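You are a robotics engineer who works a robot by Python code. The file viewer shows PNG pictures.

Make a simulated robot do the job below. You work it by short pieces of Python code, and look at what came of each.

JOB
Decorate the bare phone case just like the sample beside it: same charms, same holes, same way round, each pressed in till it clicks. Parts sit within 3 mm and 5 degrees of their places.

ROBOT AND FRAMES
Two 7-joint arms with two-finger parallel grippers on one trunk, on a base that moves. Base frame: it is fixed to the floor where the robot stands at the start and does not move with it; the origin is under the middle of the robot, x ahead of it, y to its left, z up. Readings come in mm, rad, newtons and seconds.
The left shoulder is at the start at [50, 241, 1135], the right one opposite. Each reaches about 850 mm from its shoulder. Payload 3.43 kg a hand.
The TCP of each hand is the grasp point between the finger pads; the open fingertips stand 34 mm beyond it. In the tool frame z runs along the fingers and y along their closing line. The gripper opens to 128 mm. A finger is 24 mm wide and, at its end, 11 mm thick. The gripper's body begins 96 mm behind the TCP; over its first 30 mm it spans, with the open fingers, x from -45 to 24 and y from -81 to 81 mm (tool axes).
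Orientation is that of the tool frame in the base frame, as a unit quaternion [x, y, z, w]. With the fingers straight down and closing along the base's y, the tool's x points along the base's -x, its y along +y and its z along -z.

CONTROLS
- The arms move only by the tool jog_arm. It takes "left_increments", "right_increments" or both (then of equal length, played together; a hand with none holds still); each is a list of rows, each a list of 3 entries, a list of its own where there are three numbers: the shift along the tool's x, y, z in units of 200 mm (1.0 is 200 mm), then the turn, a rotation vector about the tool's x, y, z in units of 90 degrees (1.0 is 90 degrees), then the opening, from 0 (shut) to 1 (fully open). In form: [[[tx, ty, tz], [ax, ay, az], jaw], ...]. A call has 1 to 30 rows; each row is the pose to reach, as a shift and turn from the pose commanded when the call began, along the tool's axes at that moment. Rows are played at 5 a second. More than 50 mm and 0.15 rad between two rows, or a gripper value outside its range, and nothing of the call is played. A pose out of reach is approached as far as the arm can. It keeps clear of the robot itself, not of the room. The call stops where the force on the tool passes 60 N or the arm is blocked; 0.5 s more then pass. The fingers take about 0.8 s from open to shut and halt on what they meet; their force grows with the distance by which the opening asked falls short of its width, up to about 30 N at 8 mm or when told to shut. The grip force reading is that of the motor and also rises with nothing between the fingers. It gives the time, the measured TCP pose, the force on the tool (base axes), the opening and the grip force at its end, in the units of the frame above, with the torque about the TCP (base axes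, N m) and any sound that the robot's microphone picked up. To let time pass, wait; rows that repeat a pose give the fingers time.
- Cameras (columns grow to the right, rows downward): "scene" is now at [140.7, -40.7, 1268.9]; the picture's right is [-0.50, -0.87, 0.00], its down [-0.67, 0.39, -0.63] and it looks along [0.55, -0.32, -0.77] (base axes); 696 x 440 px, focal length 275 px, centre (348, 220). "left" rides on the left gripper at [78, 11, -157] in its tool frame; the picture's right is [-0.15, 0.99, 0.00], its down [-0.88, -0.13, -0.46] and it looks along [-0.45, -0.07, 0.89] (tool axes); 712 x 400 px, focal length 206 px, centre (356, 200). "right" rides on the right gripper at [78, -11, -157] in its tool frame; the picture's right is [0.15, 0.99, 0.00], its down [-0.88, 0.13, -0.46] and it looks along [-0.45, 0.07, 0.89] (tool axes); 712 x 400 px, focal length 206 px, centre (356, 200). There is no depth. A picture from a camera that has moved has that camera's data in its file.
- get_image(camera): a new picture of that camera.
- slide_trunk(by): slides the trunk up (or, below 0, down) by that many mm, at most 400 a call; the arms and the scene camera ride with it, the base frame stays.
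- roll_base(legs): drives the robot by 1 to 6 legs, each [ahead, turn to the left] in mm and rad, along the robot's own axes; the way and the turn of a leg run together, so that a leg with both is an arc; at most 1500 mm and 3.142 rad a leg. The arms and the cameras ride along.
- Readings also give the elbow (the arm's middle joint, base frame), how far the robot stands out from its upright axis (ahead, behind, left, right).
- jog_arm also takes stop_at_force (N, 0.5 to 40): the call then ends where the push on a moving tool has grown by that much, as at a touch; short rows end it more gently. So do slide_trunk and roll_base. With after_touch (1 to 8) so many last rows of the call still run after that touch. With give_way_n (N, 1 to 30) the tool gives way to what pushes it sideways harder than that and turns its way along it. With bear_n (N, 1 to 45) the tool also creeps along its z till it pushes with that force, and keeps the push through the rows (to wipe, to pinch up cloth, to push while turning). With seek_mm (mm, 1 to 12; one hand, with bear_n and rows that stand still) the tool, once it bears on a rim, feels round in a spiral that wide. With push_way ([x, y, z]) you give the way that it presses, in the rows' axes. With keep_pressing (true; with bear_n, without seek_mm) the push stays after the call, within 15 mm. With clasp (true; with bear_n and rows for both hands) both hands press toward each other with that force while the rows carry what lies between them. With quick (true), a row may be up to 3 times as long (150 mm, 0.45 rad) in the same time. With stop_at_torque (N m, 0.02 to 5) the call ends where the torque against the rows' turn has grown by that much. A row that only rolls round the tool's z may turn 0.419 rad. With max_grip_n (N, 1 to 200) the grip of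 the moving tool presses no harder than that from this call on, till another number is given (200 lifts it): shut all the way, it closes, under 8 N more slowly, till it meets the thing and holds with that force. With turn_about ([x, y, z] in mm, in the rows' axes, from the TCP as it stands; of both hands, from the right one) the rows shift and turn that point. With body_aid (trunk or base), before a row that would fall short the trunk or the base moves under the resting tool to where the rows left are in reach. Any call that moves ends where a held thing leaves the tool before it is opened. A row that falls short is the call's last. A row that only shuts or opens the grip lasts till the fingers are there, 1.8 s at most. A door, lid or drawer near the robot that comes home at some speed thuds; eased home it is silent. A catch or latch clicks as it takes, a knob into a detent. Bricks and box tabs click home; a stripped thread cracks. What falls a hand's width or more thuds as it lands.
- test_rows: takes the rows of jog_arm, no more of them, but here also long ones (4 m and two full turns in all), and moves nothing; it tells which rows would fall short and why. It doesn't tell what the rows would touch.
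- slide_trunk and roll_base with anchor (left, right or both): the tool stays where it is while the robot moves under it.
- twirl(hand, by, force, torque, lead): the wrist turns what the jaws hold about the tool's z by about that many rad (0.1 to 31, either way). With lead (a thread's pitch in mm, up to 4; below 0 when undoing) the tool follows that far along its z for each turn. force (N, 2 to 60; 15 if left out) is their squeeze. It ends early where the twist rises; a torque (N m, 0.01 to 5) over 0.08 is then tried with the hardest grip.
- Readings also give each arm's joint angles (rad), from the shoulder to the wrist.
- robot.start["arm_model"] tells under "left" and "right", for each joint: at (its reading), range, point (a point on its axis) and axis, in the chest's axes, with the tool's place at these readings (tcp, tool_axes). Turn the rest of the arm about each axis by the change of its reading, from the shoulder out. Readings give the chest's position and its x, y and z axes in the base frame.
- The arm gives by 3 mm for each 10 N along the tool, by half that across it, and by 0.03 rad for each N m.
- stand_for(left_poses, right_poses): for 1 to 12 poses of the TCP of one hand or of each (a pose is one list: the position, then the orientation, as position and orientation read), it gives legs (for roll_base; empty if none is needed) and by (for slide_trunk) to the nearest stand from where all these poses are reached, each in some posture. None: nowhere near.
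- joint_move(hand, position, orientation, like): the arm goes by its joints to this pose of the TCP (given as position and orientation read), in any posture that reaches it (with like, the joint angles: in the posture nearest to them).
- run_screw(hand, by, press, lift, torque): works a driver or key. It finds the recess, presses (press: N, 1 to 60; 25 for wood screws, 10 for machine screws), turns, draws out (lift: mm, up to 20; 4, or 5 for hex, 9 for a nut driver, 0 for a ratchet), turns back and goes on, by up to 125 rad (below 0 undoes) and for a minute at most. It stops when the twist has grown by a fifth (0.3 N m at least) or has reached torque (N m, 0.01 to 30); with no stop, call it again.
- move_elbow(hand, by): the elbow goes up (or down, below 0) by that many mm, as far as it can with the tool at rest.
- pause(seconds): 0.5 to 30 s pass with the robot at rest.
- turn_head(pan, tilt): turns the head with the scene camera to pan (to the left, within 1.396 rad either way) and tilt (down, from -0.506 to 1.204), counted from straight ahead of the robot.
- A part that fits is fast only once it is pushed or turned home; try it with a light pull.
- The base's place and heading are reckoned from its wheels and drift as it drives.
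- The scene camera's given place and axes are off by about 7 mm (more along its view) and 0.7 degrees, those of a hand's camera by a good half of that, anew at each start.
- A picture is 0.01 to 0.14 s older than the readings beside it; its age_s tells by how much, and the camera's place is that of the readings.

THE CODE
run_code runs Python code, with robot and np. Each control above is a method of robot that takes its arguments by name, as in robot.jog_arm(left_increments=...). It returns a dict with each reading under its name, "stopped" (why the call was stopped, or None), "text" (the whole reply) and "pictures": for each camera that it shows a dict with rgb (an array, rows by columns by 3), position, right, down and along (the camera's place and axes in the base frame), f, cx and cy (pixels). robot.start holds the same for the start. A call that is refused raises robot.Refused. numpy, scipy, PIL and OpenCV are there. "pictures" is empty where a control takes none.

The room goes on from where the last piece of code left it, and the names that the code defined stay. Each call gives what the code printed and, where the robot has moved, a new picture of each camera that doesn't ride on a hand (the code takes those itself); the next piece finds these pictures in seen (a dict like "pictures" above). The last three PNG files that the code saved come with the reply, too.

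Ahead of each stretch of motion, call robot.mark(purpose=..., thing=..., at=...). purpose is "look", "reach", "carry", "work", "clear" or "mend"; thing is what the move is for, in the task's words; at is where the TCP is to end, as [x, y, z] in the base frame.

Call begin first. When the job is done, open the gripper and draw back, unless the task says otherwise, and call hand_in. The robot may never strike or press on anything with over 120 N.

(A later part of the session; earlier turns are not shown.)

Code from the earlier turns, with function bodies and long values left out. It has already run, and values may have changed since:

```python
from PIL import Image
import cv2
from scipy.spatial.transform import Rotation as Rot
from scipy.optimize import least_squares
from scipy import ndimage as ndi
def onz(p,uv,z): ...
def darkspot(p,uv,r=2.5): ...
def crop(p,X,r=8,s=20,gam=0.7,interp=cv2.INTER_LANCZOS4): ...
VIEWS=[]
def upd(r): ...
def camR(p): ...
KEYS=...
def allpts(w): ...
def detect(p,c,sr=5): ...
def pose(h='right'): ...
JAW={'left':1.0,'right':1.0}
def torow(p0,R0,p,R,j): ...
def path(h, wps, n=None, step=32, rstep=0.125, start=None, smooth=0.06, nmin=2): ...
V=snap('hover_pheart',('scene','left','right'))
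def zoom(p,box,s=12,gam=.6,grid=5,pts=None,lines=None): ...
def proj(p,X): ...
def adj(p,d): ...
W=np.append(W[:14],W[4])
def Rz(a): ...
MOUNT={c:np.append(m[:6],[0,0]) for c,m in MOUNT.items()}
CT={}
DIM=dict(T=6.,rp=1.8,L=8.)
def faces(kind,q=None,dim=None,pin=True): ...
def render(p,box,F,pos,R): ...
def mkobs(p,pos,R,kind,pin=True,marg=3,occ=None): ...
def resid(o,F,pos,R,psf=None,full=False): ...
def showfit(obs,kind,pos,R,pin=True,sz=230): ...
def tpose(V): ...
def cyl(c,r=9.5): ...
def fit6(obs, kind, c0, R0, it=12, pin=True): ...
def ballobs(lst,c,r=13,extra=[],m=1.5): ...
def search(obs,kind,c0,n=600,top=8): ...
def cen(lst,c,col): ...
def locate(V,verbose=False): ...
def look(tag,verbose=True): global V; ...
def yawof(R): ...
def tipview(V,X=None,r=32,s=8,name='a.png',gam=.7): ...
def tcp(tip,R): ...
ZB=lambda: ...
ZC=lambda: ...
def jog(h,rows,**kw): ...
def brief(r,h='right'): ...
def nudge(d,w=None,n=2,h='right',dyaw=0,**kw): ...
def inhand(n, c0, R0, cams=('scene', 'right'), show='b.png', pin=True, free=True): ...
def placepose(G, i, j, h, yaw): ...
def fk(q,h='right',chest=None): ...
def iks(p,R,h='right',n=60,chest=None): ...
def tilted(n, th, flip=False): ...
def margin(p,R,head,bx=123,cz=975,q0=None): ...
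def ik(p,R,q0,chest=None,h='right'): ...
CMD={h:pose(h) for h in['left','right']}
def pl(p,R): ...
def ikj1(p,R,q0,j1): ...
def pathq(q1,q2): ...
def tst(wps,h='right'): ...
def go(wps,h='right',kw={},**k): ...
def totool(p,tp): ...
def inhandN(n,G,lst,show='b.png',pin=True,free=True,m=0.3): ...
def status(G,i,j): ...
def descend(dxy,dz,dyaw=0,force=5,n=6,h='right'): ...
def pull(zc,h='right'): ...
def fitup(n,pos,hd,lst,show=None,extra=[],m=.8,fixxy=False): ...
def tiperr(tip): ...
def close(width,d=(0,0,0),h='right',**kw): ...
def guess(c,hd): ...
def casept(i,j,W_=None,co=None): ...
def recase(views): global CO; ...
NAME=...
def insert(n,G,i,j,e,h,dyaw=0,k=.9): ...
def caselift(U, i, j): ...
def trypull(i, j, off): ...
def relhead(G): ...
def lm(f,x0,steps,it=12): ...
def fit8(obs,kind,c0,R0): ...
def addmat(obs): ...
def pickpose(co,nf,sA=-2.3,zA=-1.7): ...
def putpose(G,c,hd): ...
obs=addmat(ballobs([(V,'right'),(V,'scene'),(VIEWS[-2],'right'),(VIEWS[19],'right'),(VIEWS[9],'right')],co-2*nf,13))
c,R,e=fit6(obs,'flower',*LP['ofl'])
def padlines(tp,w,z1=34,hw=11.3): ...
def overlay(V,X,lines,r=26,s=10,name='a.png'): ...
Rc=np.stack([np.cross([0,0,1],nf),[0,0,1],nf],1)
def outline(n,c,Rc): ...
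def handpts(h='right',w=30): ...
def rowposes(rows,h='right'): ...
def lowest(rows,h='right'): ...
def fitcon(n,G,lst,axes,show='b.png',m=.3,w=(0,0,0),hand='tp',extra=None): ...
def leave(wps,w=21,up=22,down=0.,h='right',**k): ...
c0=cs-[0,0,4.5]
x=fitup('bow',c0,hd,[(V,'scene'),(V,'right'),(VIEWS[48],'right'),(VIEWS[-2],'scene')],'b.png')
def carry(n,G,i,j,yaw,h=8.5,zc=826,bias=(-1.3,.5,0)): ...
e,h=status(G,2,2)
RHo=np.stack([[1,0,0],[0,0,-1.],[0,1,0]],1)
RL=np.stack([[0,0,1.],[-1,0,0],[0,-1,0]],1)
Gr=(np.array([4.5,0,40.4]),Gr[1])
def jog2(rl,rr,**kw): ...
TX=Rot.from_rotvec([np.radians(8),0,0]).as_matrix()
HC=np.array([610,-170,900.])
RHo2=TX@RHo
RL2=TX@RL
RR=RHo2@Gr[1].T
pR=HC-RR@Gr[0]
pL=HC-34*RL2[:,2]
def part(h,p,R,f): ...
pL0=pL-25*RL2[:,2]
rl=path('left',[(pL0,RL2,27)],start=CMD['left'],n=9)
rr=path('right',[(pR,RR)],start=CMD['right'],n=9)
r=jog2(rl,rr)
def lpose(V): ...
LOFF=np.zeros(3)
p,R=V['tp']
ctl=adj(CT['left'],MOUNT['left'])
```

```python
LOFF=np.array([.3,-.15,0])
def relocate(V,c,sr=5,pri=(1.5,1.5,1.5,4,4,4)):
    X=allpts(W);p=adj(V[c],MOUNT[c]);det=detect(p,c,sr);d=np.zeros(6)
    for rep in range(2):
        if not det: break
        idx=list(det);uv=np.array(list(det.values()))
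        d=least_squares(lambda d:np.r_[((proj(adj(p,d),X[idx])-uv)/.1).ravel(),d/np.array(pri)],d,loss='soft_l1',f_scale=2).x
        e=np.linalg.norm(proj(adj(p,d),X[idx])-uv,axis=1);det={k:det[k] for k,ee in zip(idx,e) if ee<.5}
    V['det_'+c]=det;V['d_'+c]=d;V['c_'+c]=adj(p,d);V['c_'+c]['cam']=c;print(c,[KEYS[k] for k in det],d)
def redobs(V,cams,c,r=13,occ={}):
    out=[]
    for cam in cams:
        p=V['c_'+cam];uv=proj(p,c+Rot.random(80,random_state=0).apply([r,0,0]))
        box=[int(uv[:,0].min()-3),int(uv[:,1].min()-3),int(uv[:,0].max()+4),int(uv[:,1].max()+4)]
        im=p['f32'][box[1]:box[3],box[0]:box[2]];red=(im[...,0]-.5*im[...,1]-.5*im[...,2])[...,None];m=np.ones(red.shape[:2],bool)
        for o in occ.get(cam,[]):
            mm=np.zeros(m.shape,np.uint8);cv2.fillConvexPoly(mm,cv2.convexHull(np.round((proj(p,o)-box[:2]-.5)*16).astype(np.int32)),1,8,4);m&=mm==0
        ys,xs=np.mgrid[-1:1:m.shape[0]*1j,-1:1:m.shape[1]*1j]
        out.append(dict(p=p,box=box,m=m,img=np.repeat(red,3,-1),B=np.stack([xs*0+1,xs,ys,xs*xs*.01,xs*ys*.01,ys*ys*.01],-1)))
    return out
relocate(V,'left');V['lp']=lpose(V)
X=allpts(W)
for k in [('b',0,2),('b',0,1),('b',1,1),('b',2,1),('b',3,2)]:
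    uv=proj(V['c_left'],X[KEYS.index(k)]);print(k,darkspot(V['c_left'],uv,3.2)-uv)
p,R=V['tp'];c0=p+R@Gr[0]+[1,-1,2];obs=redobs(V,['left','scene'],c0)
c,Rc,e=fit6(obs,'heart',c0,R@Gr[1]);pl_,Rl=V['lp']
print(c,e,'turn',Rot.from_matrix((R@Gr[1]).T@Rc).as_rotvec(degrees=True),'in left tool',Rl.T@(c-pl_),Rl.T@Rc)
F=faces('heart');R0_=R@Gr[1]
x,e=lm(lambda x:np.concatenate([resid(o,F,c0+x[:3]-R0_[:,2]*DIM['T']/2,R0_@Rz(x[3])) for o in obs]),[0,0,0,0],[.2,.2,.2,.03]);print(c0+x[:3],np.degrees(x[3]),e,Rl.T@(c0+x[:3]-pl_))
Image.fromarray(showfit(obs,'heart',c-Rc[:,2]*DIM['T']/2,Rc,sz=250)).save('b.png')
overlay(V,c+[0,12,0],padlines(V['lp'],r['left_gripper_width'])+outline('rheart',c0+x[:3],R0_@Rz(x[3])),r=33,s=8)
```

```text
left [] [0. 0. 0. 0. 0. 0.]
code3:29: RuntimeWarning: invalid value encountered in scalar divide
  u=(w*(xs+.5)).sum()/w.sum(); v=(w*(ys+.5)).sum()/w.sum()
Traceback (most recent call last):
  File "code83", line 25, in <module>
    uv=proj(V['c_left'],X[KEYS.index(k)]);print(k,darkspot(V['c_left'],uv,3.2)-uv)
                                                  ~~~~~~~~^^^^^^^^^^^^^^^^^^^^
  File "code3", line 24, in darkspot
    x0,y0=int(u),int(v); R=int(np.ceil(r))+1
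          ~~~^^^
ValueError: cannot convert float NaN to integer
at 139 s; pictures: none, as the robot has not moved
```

```python
Image.fromarray(zoom(V['left'],(390,200,510,260),12,.7,5,pts=proj(V['c_left'],X))).save('c.png')
p,R=V['tp'];c0=p+R@Gr[0]+[1,-1,2];obs=redobs(V,['left','scene'],c0)
c,Rc,e=fit6(obs,'heart',c0,R@Gr[1]);pl_,Rl=V['lp']
print(c,e,'turn',Rot.from_matrix((R@Gr[1]).T@Rc).as_rotvec(degrees=True),'in left tool',Rl.T@(c-pl_),Rl.T@Rc)
F=faces('heart');R0_=R@Gr[1]
x,e=lm(lambda x:np.concatenate([resid(o,F,c0+x[:3]-R0_[:,2]*DIM['T']/2,R0_@Rz(x[3])) for o in obs]),[0,0,0,0],[.2,.2,.2,.03]);print(c0+x[:3],np.degrees(x[3]),e,Rl.T@(c0+x[:3]-pl_))
Image.fromarray(showfit(obs,'heart',c-Rc[:,2]*DIM['T']/2,Rc,sz=250)).save('b.png')
overlay(V,c+[0,12,0],padlines(V['lp'],r['left_gripper_width'])+outline('rheart',c0+x[:3],R0_@Rz(x[3])),r=33,s=8)
```

```text
[ 612.68 -173.18  900.39] 8.252243800731405 turn [ 2.92 -9.88 -0.74] in left tool [ 1.82 -1.1  61.78] [[ 0.02 -1.    0.05]
 [-0.98 -0.01  0.18]
 [-0.17 -0.06 -0.98]]
[ 613.11 -173.01  900.35] -1.118670909587885 8.554361555711166 [ 1.75 -1.53 61.63]
at 139 s; pictures: c.png, b.png, a.png
```

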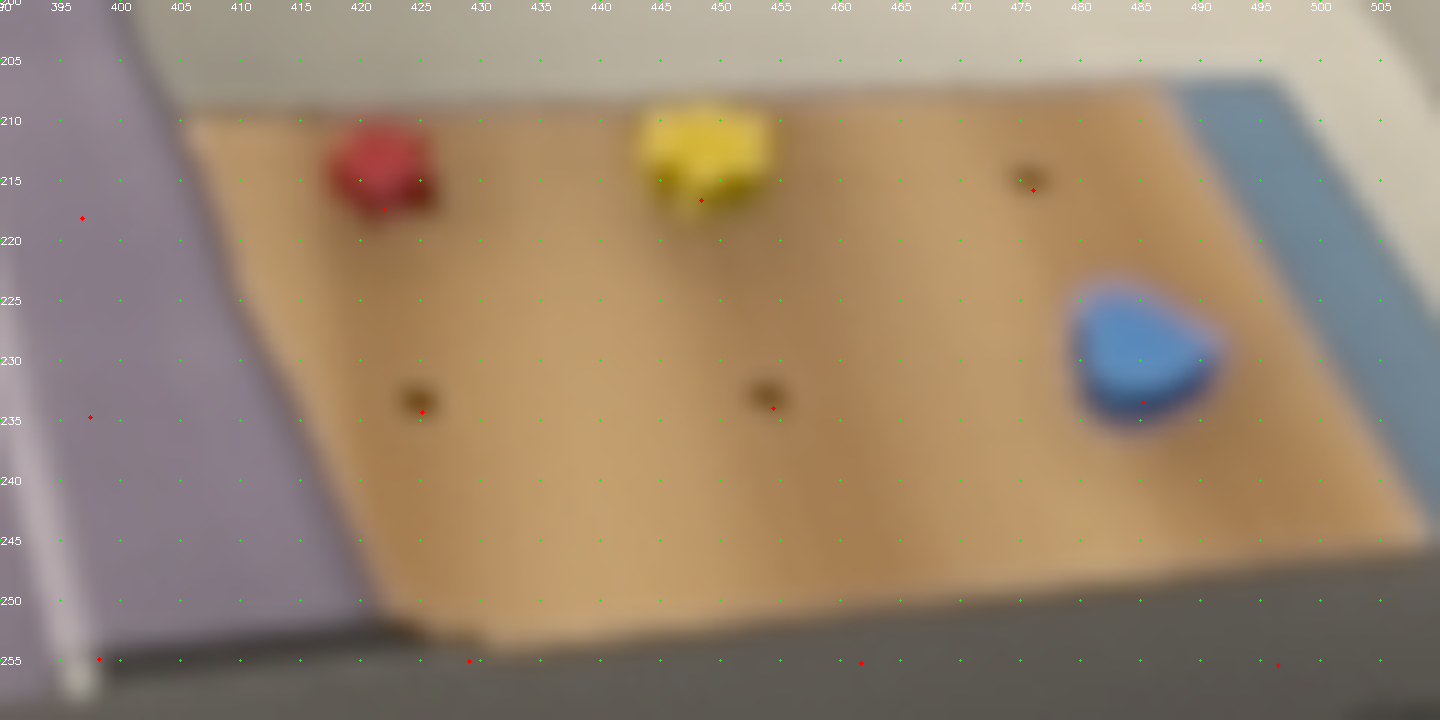

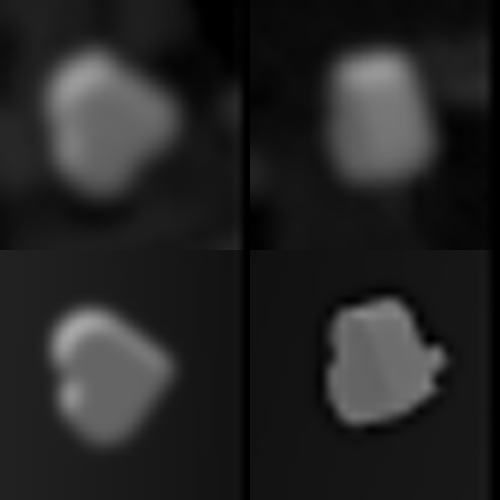

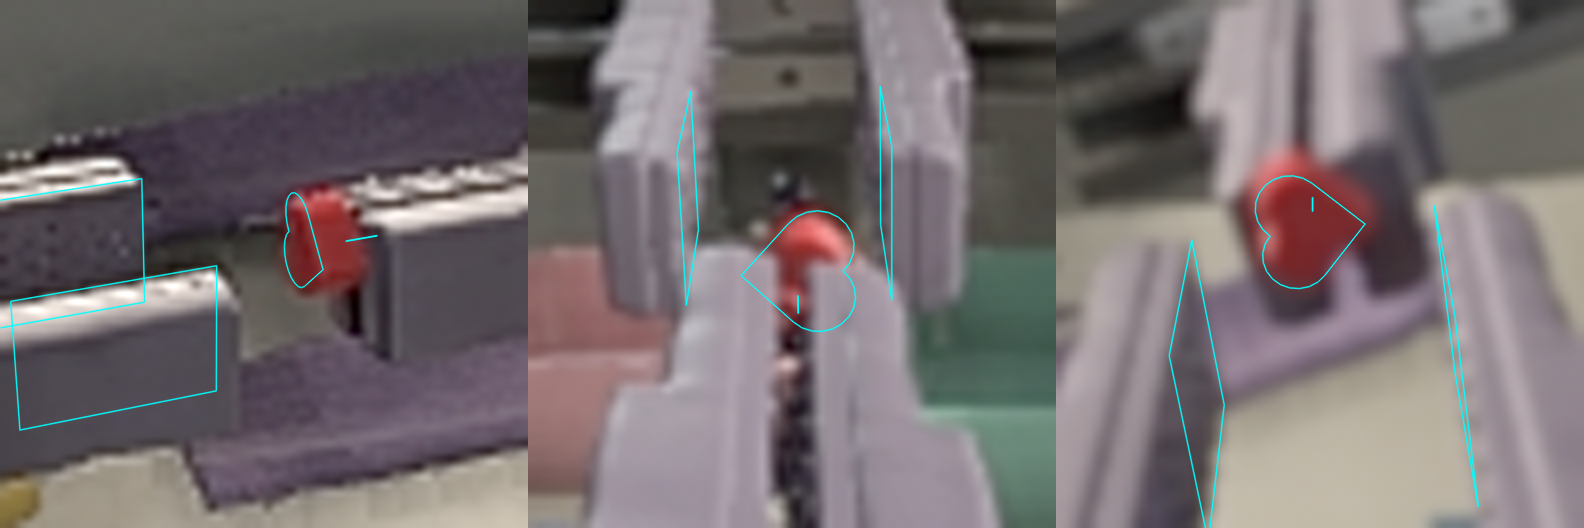

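```python
robot.mark(purpose='reach',thing=NAME['rheart'],at=pL.tolist())
p,R=CMD['left'];dl=np.array([1.3,-1.3,26.5])
r=jog('left',[torow(p,R,p+R@(dl*[a,a,b]),R,22.5/128) for a,b in[(.5,.25),(1,.55),(1,.85),(1,1)]],stop_at_force=5)
def hofit():
    global c,x
    V['lp']=lpose(V);p,R=V['tp'];pl_,Rl=V['lp'];wl=V['st']['left_gripper_width']
    lf=[pl_+np.array([[a*11.8,s*y,z] for a in(-1,1) for z in(35,-30) for y in(wl/2,wl/2+11)])@Rl.T for s in(-1,1)]
    c0=np.array([613,-173,900.3]);obs=redobs(V,['left','scene'],c0,occ=dict(left=lf,scene=lf));R0_=R@Gr[1]
    x,e=lm(lambda x:np.concatenate([resid(o,F,c0+x[:3]-R0_[:,2]*DIM['T']/2,R0_@Rz(x[3])) for o in obs]),[0,0,0,0],[.2,.2,.2,.03]);c=c0+x[:3]
    print(c,np.degrees(x[3]),e,'in left tool',Rl.T@(c-pl_),'by old place',Rl.T@(c0-pl_))
    overlay(V,c,padlines(V['lp'],wl)+outline('rheart',c,R0_@Rz(x[3])),r=22,s=12)
    Image.fromarray(np.hstack([crop(V['c_'+k],c,22,12,.7,cv2.INTER_CUBIC) for k in['scene','right','left']])).save('b.png')
    return Rl.T@(c-pl_),Rl.T@R0_@Rz(x[3])
look('at_ho');Gl=hofit()
```

```text
t 140.4 stopped: None | pos [ 613.5 -138.3  905.6] yaw 90.1 F [0.6, -0.7, 1.0] T [-0.04, 0.03, -0.01] w 22.4 gf 0.1
    read-cmd [ 2.2  -0.3  -0.21] [-1.57 -4.13  1.72]
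at_ho seen pose [ 610.58 -209.73  888.99] tip [ 610.22 -176.06  893.66] yaw -88.1 z [-0.011, 0.99, 0.137] n 1
[ 612.49 -172.39  899.36] -3.8460766537440723 7.465201103524915 in left tool [ 0.58  0.92 34.  ] by old place [ 1.59  0.41 34.48]
at 140 s; pictures: scene, a.png, b.png
```

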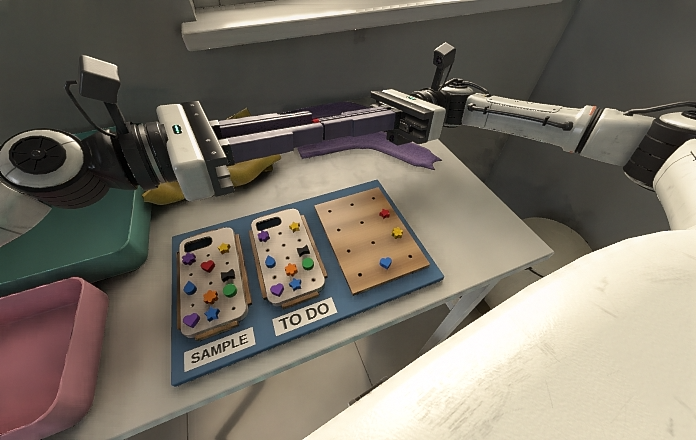

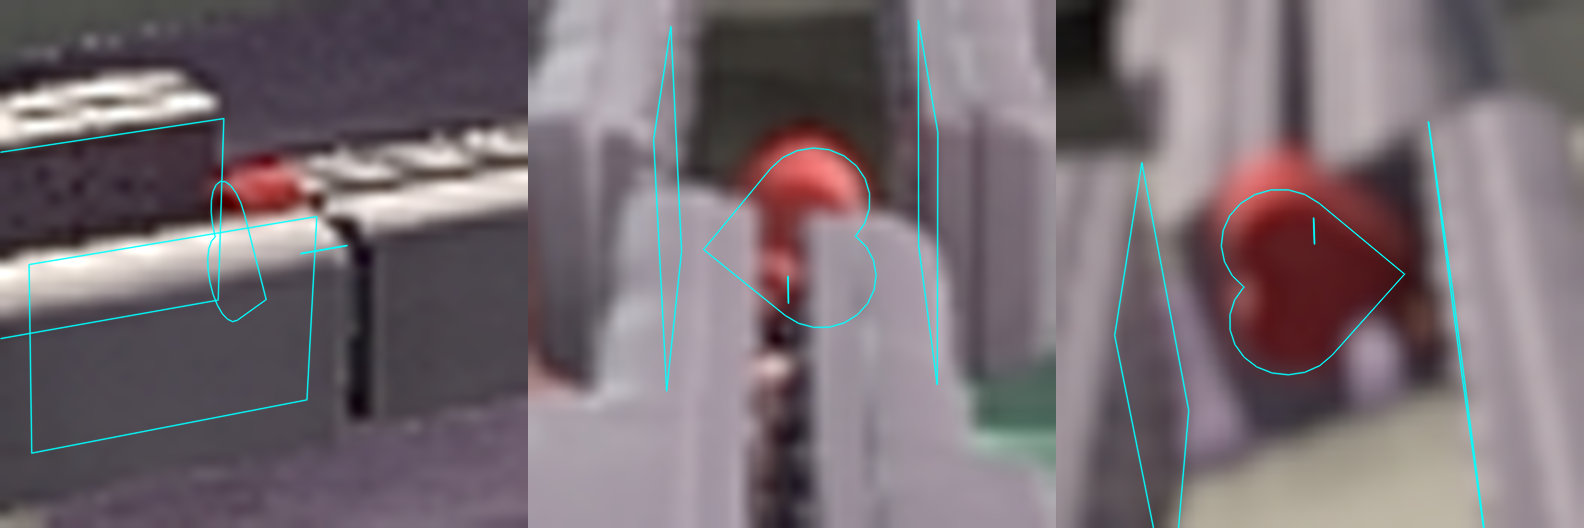

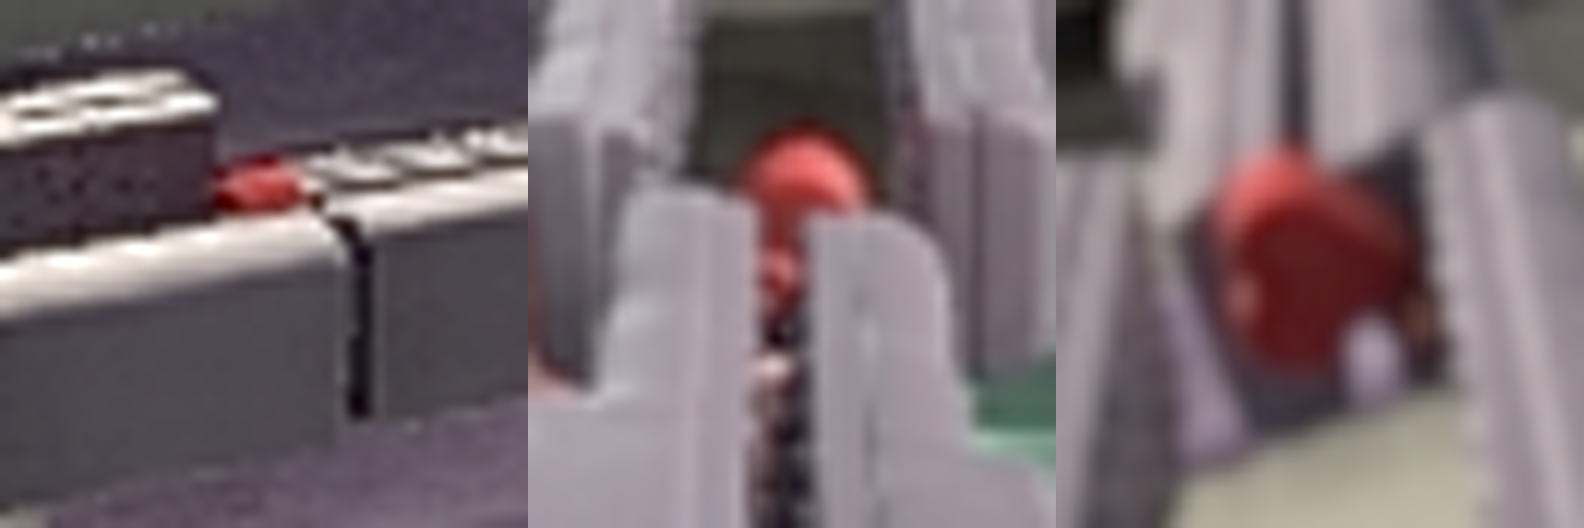

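```python
r=nudge(CMD['left'][1]@[.4,.9,.7],w=18.8,n=1,h='left')
look('at_ho');Gl=hofit()
if abs(Gl[0][1])<.7 and 32.8<Gl[0][2]<35:
    p,R=CMD['left'];r=jog('left',[torow(p,R,p,R,w/128) for w in(15.5,12,0)]);print(r['right_contact_force'],r['right_gripper_width'])
    look('grip_ho');Gl=hofit()
```

```text
t 141.2 stopped: None | pos [ 611.4 -138.6  906.9] yaw 90.3 F [0.2, 0.7, -0.1] T [0.01, -0.01, -0.04] w 18.8 gf 0.2
    read-cmd [1.   0.15 0.79] [-1.57 -4.41  5.7 ]
at_ho seen pose [ 610.87 -209.77  888.92] tip [ 610.52 -176.1   893.6 ] yaw -88.1 z [-0.01, 0.99, 0.138] n 1
[ 612.16 -172.24  901.66] 1.2318332153372389 6.673020546135819 in left tool [ 0.29  0.29 31.81] by old place [-0.96 -0.55 32.75]
at 141 s; pictures: scene, a.png, b.png
```

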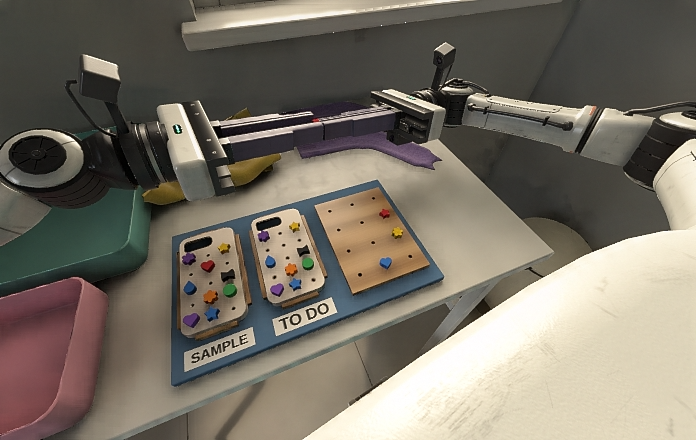

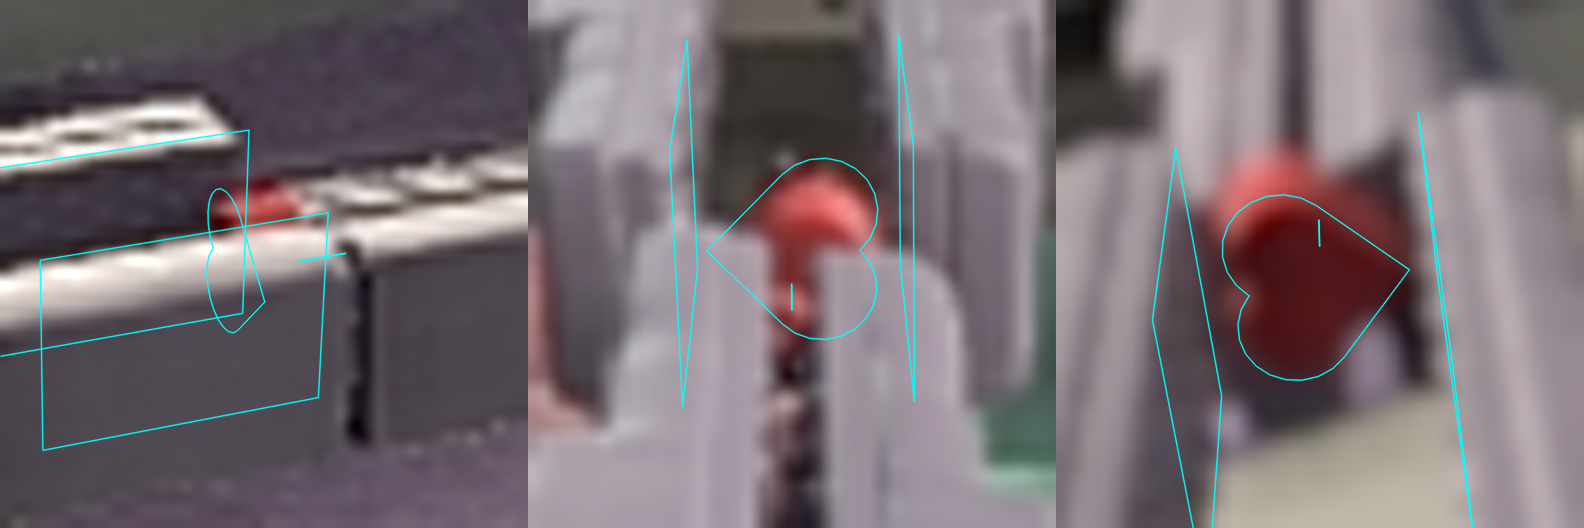

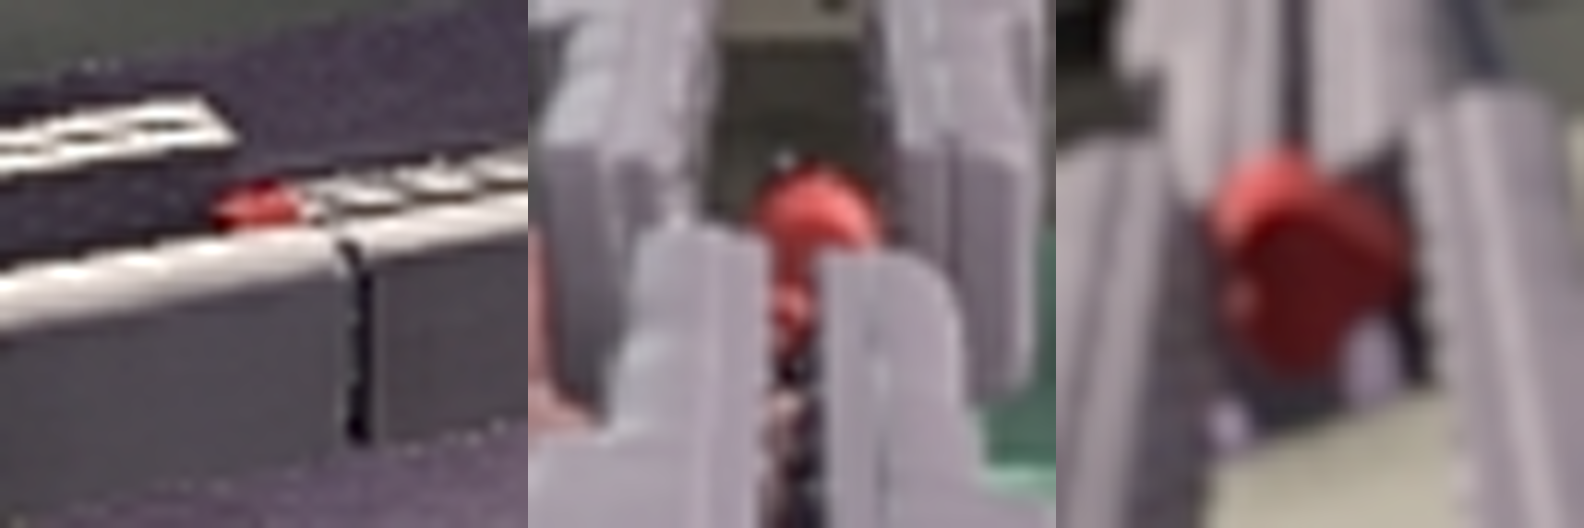

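```python
p,R=CMD['left'];r=jog('left',[torow(p,R,p,R,w/128) for w in(15.5,12,0)]);print(r['right_contact_force'],r['right_gripper_width'])
look('grip_ho');Gl=hofit()
```

```text
t 142.3 stopped: None | pos [ 611.3 -138.6  906.8] yaw 90.3 F [-0.2, 0.3, 0.6] T [0.01, 0.0, -0.01] w 14.2 gf 28.6
    left_mean force: [-0.1, 0.38, 0.08]
    read-cmd [0.9  0.15 0.69] [-2.5  -1.35  4.92]
[-0.4, 1.1, -0.1] 3.0
grip_ho seen pose [ 610.76 -209.79  889.  ] tip [ 610.41 -176.12  893.68] yaw -88.1 z [-0.01, 0.99, 0.138] n 1
[ 611.59 -172.12  901.81] 3.2606361399438724 7.236102946236026 in left tool [ 0.52  0.71 31.6 ] by old place [-0.85 -0.7  32.68]
at 142 s; pictures: scene, a.png, b.png
```

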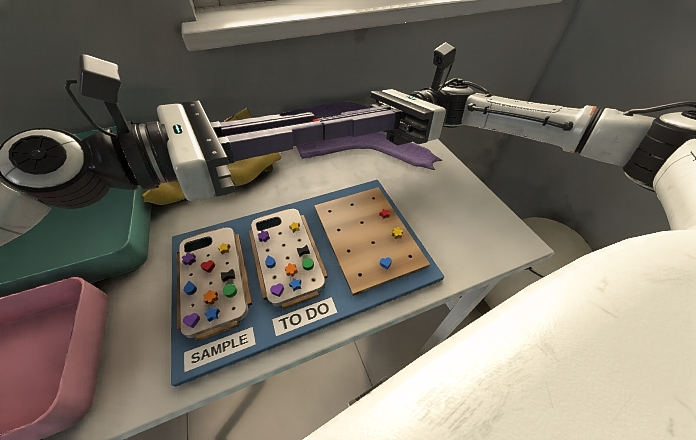

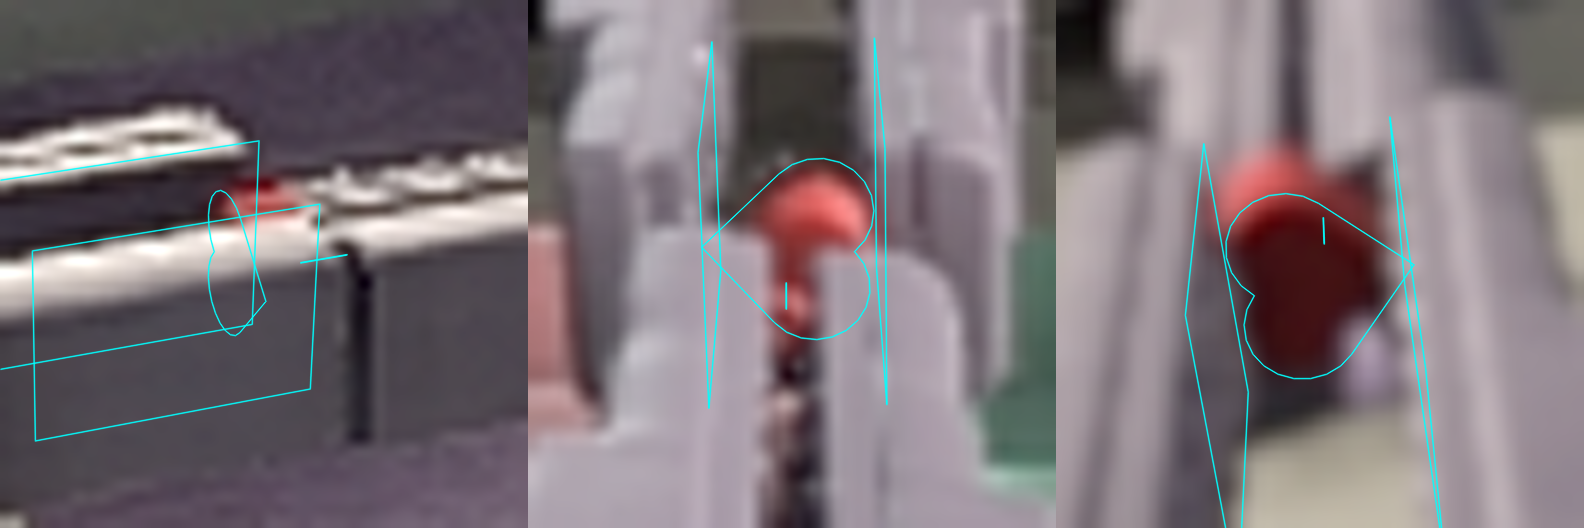

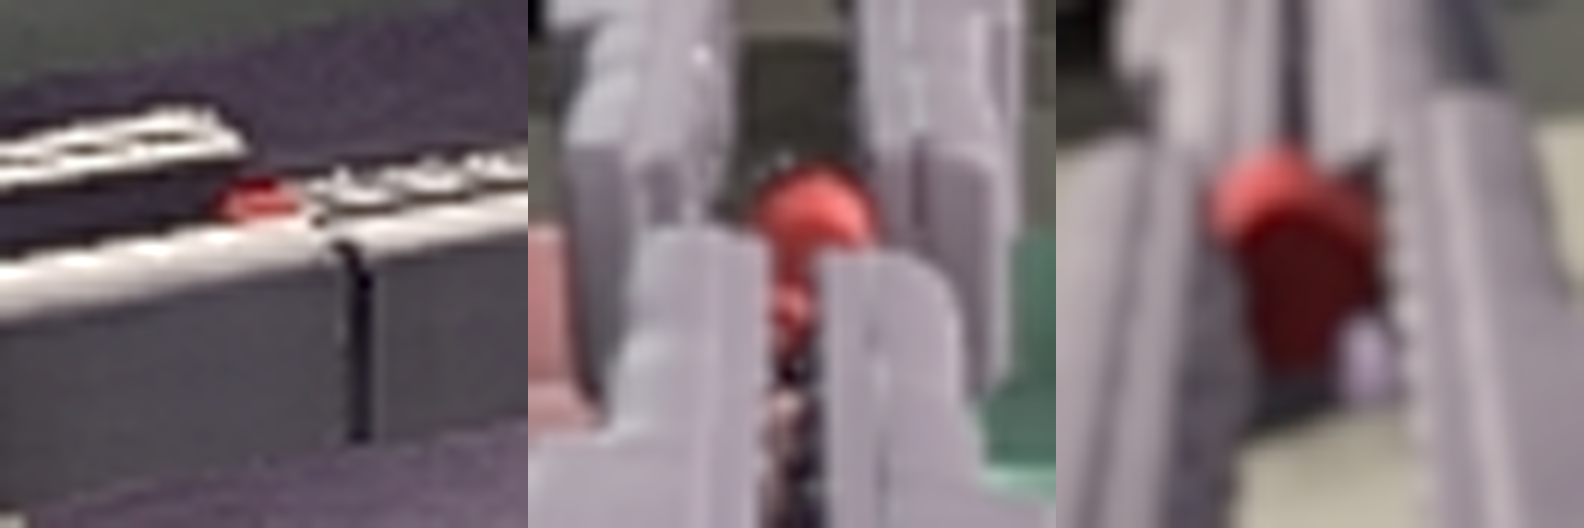

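```python
Rback=tilted([0,-1],72);pback=np.array([575,-275,875.])
robot.mark(purpose='clear',thing=NAME['rheart'],at=pback.tolist())
r=nudge([0,0,0],w=40,n=1);print(r['left_gripper_width'],r['left_gripper_force'])
look('rel_ho');V['lp']=lpose(V);p,R=V['tp'];c0=p+R@Gr[0]
obs=ballobs([(V,'right')],c0,12)
for o in obs:
    a=render(o['p'],o['box'],faces('heart'),c0-(R@Gr[1])[:,2]*DIM['T']/2,R@Gr[1])[...,0]>.1;o['m']&=ndi.distance_transform_edt(~a)<=2
c,Rc,e=fit6(obs,'heart',c0,R@Gr[1]);print(R.T@(c-p),Rot.from_matrix((R@Gr[1]).T@Rc).as_rotvec(degrees=True),e,V['lp'][1].T@Rc)
Image.fromarray(showfit(obs,'heart',c-Rc[:,2]*DIM['T']/2,Rc,sz=300)).save('b.png')
overlay(V,c0,outline('rheart',c0,R@Gr[1]),r=22,s=12)
```

```text
t 143.5 stopped: None | pos [ 611.4 -210.   889.9] yaw -88.2 F [0.0, 0.1, 0.5] T [0.0, 0.01, 0.0] w 39.9 gf 0.2
    right_mean force: [0.12, 0.14, -0.04]
    read-cmd [ 2.12 -0.58 -0.2 ] [ 2.55 -1.1   6.94]
14.2 28.9
rel_ho seen pose [ 610.14 -209.42  889.86] tip [ 609.77 -175.76  894.61] yaw -88.0 z [-0.011, 0.99, 0.14] n 0
[ 5.2   0.24 39.41] [ 2.82  2.34 -2.65] 11.917407890875777 [[ 0.05 -1.    0.05]
 [-1.   -0.05 -0.03]
 [ 0.03 -0.05 -1.  ]]
at 144 s; pictures: scene, b.png, a.png
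```

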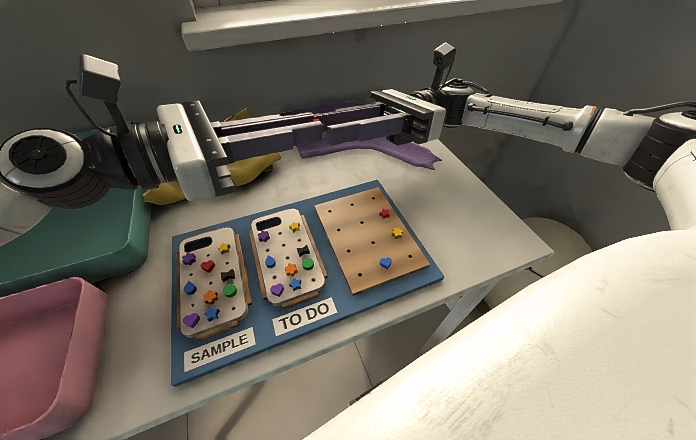

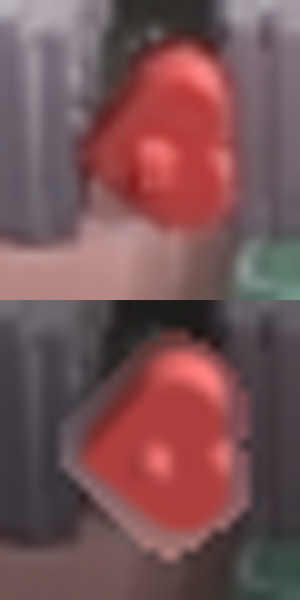

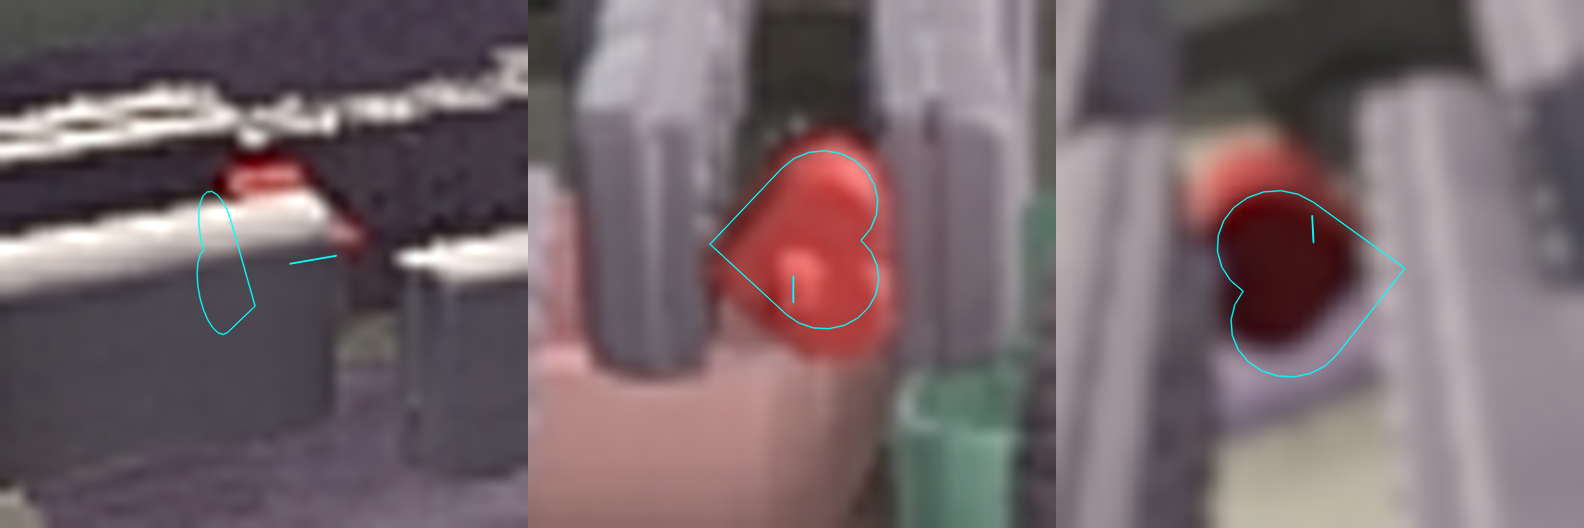

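```python
Gl=(np.array([0.0,0.1,33.3]),np.stack([[0,-1.,0],[-1,0,0],[0,0,-1]],1))
ptl,Rtl=placepose(Gl,1,1,13,W[3]+90)
robot.mark(purpose='carry',thing=NAME['rheart'],at=(ptl-[0,0,13]).tolist())
p,R=CMD['right'];pl0,Rl0=CMD['left']
rl=path('left',[(pl0-15*Rl0[:,2],Rl0),(ptl+[0,0,22],Rtl),(ptl,Rtl)],start=CMD['left'],n=16)
rr=path('right',[(p-30*R[:,2],R,60),(pback,Rback,128)],start=CMD['right'],n=7);rr=rr+[rr[-1]]*9
print(lowest(rl,'left'))
r=jog2(rl,rr)
look('over_hole',False);relocate(V,'left',4,(1,1,1,2.5,2.5,2.5));relocate(V,'right',3);V['lp']=lpose(V)
def lstatus():
    V['lp']=lpose(V);t=V['tp'];V['tp']=V['lp'];o=status(Gl,1,1);V['tp']=t;return o
e,h=lstatus();pl_,Rl=V['lp'];c=pl_+Rl@Gl[0]
overlay(V,c,padlines(V['lp'],14.2)+outline('rheart',c,Rl@Gl[1]),r=22,s=12)
Image.fromarray(np.hstack([crop(V['c_'+k],c,22,12,.7,cv2.INTER_CUBIC) for k in['scene','right','left']])).save('b.png')
```

```text
[[890. 884. 875. 867. 860. 852. 845. 839. 833. 827. 822. 817. 813. 808. 795. 787.]
 [866. 882. 888. 894. 900. 907. 913. 918. 924. 928. 932. 936. 938. 938. 926. 918.]]
t 147.1 stopped: None | pos [545.9 -72.6 821.5] yaw 81.6 F [-0.7, 0.0, 0.6] T [-0.02, 0.0, 0.0] w 14.2 gf 28.5
    left [2.19, -0.063, -1.984, 1.525, 2.255, -1.229, 2.756] [460.6, 202.6, 1146.0] read-cmd [ 0.98  0.01 -0.08]
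t 147.1 stopped: None | pos [ 576.9 -275.4  874.4] yaw -89.6 F [1.0, -0.6, -0.9] T [0.0, 0.04, -0.02] w 127.6 gf 0.1
    right [1.22, 1.382, -1.244, 1.6, -0.379, 1.374, -1.527] [280.0, -537.7, 953.6] read-cmd [ 1.9 -0.4 -0.6]
left [('c', 1, 2), ('c', 3, 0), ('c', 4, 2), ('s', 4, 2), ('b', 0, 0), ('b', 0, 1), ('b', 1, 0), ('b', 1, 1), ('b', 2, 0), ('b', 2, 1), ('b', 3, 0)] [ 1.12 -1.54  0.3  -1.77 -2.1  -1.07]
right [('b', 0, 1), ('b', 0, 2), ('b', 1, 1), ('b', 2, 0), ('b', 2, 1)] [ 1.64  1.92 -2.38 -0.94 -0.46  0.52]
underside err [ 0.89 -0.18] h 12.18 pin tip err [ 0.92 -0.17] heading err -0.0
at 147 s; pictures: scene, a.png, b.png
```

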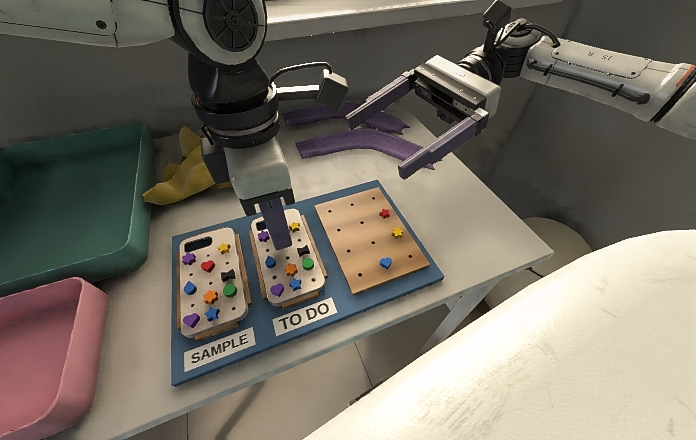

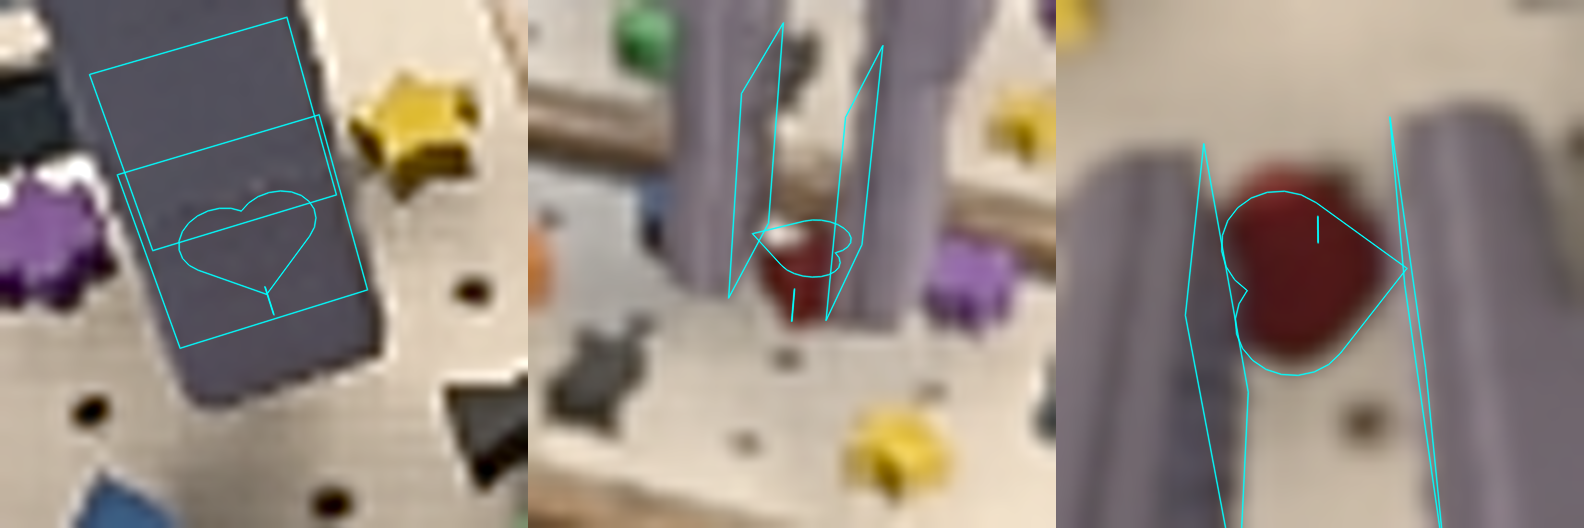

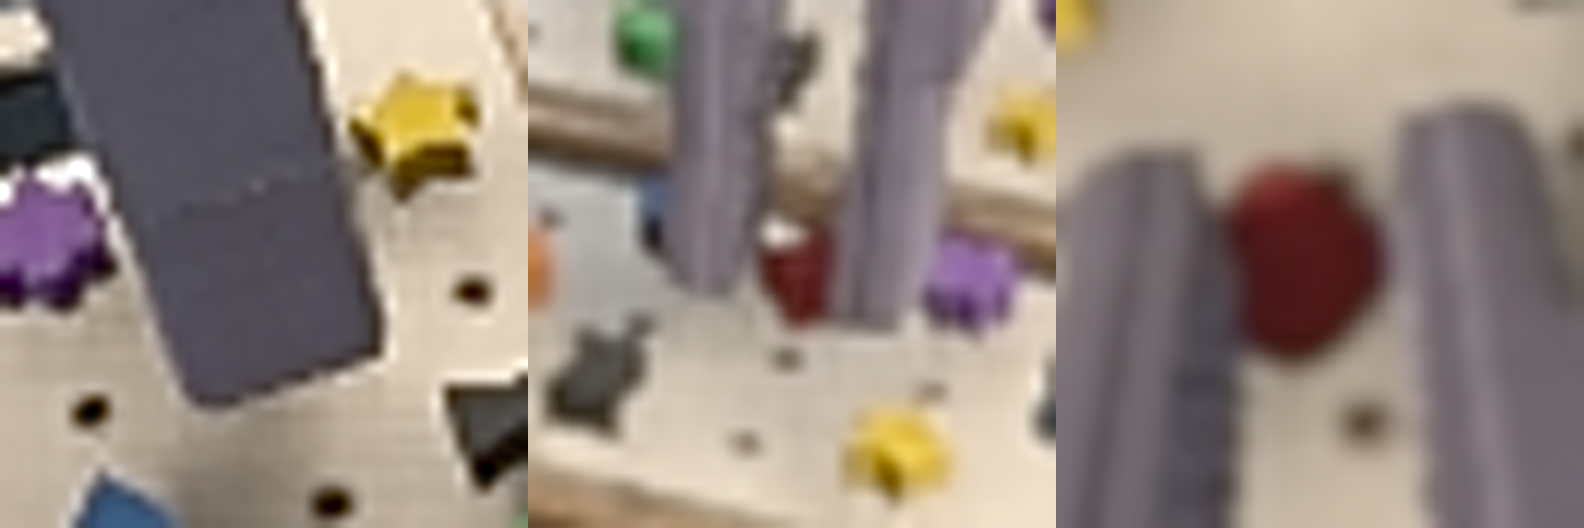

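```python
def lfit(U,Gl,red=True,wz=200):
    pl_,Rl=lpose(U);wl=U['st']['left_gripper_width']
    lf=[pl_+np.array([[a*11.8,s*y,z] for a in(-1,1) for z in(35,-60) for y in(wl/2-.3,wl/2+11)])@Rl.T for s in(-1,1)]
    c0=pl_+Rl@Gl[0];R0_=Rl@Gl[1]
    obs=redobs(U,['left'],c0,11,occ=dict(left=lf)) if red else [mkobs(U['c_left'],c0-R0_[:,2]*DIM['T']/2,R0_,'heart',True,2.5,lf)]
    x,e=lm(lambda x:np.concatenate([resid(o,F,c0+Rl@x[:3]-R0_[:,2]*DIM['T']/2,R0_@Rz(x[3])) for o in obs]+[[x[2]*wz]]),[0,0,0,0],[.2,.2,.2,.03])
    print(U['tag'],red,Gl[0]+x[:3],'turn %.1f'%np.degrees(x[3]),'e %.1f'%e);return np.r_[Gl[0]+x[:3],np.degrees(x[3])]
F=faces('heart');Gl=(np.array([0.3,0.1,33.5]),Gl[1])
A=np.array([lfit(U,Gl,rd) for U in VIEWS[-4:] for rd in(True,False)]);m=np.median(A,0);print(m)
Gl=(np.array([m[0],m[1],33.5]),Gl[1]@Rz(np.radians(m[3]*.5)))
recase([VIEWS[-2],V]);relocate(V,'left',3,(1,1,1,2.5,2.5,2.5));e,h=lstatus()
r=descend(-e*.85,h-7.3,-m[3]*.5,force=5,n=3,h='left')
look('over_hole',False);relocate(V,'left',4,(1,1,1,2.5,2.5,2.5));e,h=lstatus();tipview(V,V['lp'][0]+33*V['lp'][1][:,2])
```

```text
at_ho True [-0.39  0.27 33.49] turn 2.0 e 6.7
at_ho False [-1.01 -0.13 33.51] turn -2.3 e 15.5
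grip_ho True [-0.58 -0.05 33.52] turn -3.3 e 7.7
grip_ho False [-0.85 -0.31 33.52] turn -7.1 e 17.0
rel_ho True [-0.71 -0.22 33.49] turn -8.1 e 7.9
rel_ho False [-0.27 -0.01 33.53] turn -5.8 e 9.5
over_hole True [-1.41 -3.76 33.5 ] turn -31.9 e 3.3
over_hole False [ 0.18  0.23 33.5 ] turn -3.3 e 7.2
[-0.65 -0.09 33.5  -4.55]
case offset [ 0.45 -0.35  0.12]
left [('c', 1, 2), ('c', 3, 0), ('c', 4, 2), ('s', 4, 2), ('b', 0, 0), ('b', 0, 1), ('b', 1, 0), ('b', 1, 1), ('b', 2, 0), ('b', 2, 1), ('b', 3, 0)] [ 1.04 -1.58  0.35 -1.8  -1.95 -0.83]
underside err [1.12 0.45] h 11.92 pin tip err [1.14 0.45] heading err -2.3
t 148.0 stopped: None | pos [544.8 -72.9 816.2] yaw 83.8 F [-0.8, -0.5, -0.2] T [0.02, 0.04, -0.01] w 14.2 gf 29.1
    read-cmd [ 0.85  0.09 -0.76] [-1.34  1.49  0.58]
left [('c', 1, 0), ('c', 1, 2), ('c', 3, 0), ('c', 4, 2), ('b', 0, 0), ('b', 0, 1), ('b', 1, 0), ('b', 1, 1), ('b', 2, 0), ('b', 2, 1), ('b', 3, 0)] [ 0.59  0.14 -0.71 -5.5  -3.33 -2.01]
underside err [ 0.87 -0.41] h 7.20 pin tip err [ 0.9  -0.39] heading err 0.0
at 148 s; pictures: scene, a.png
```

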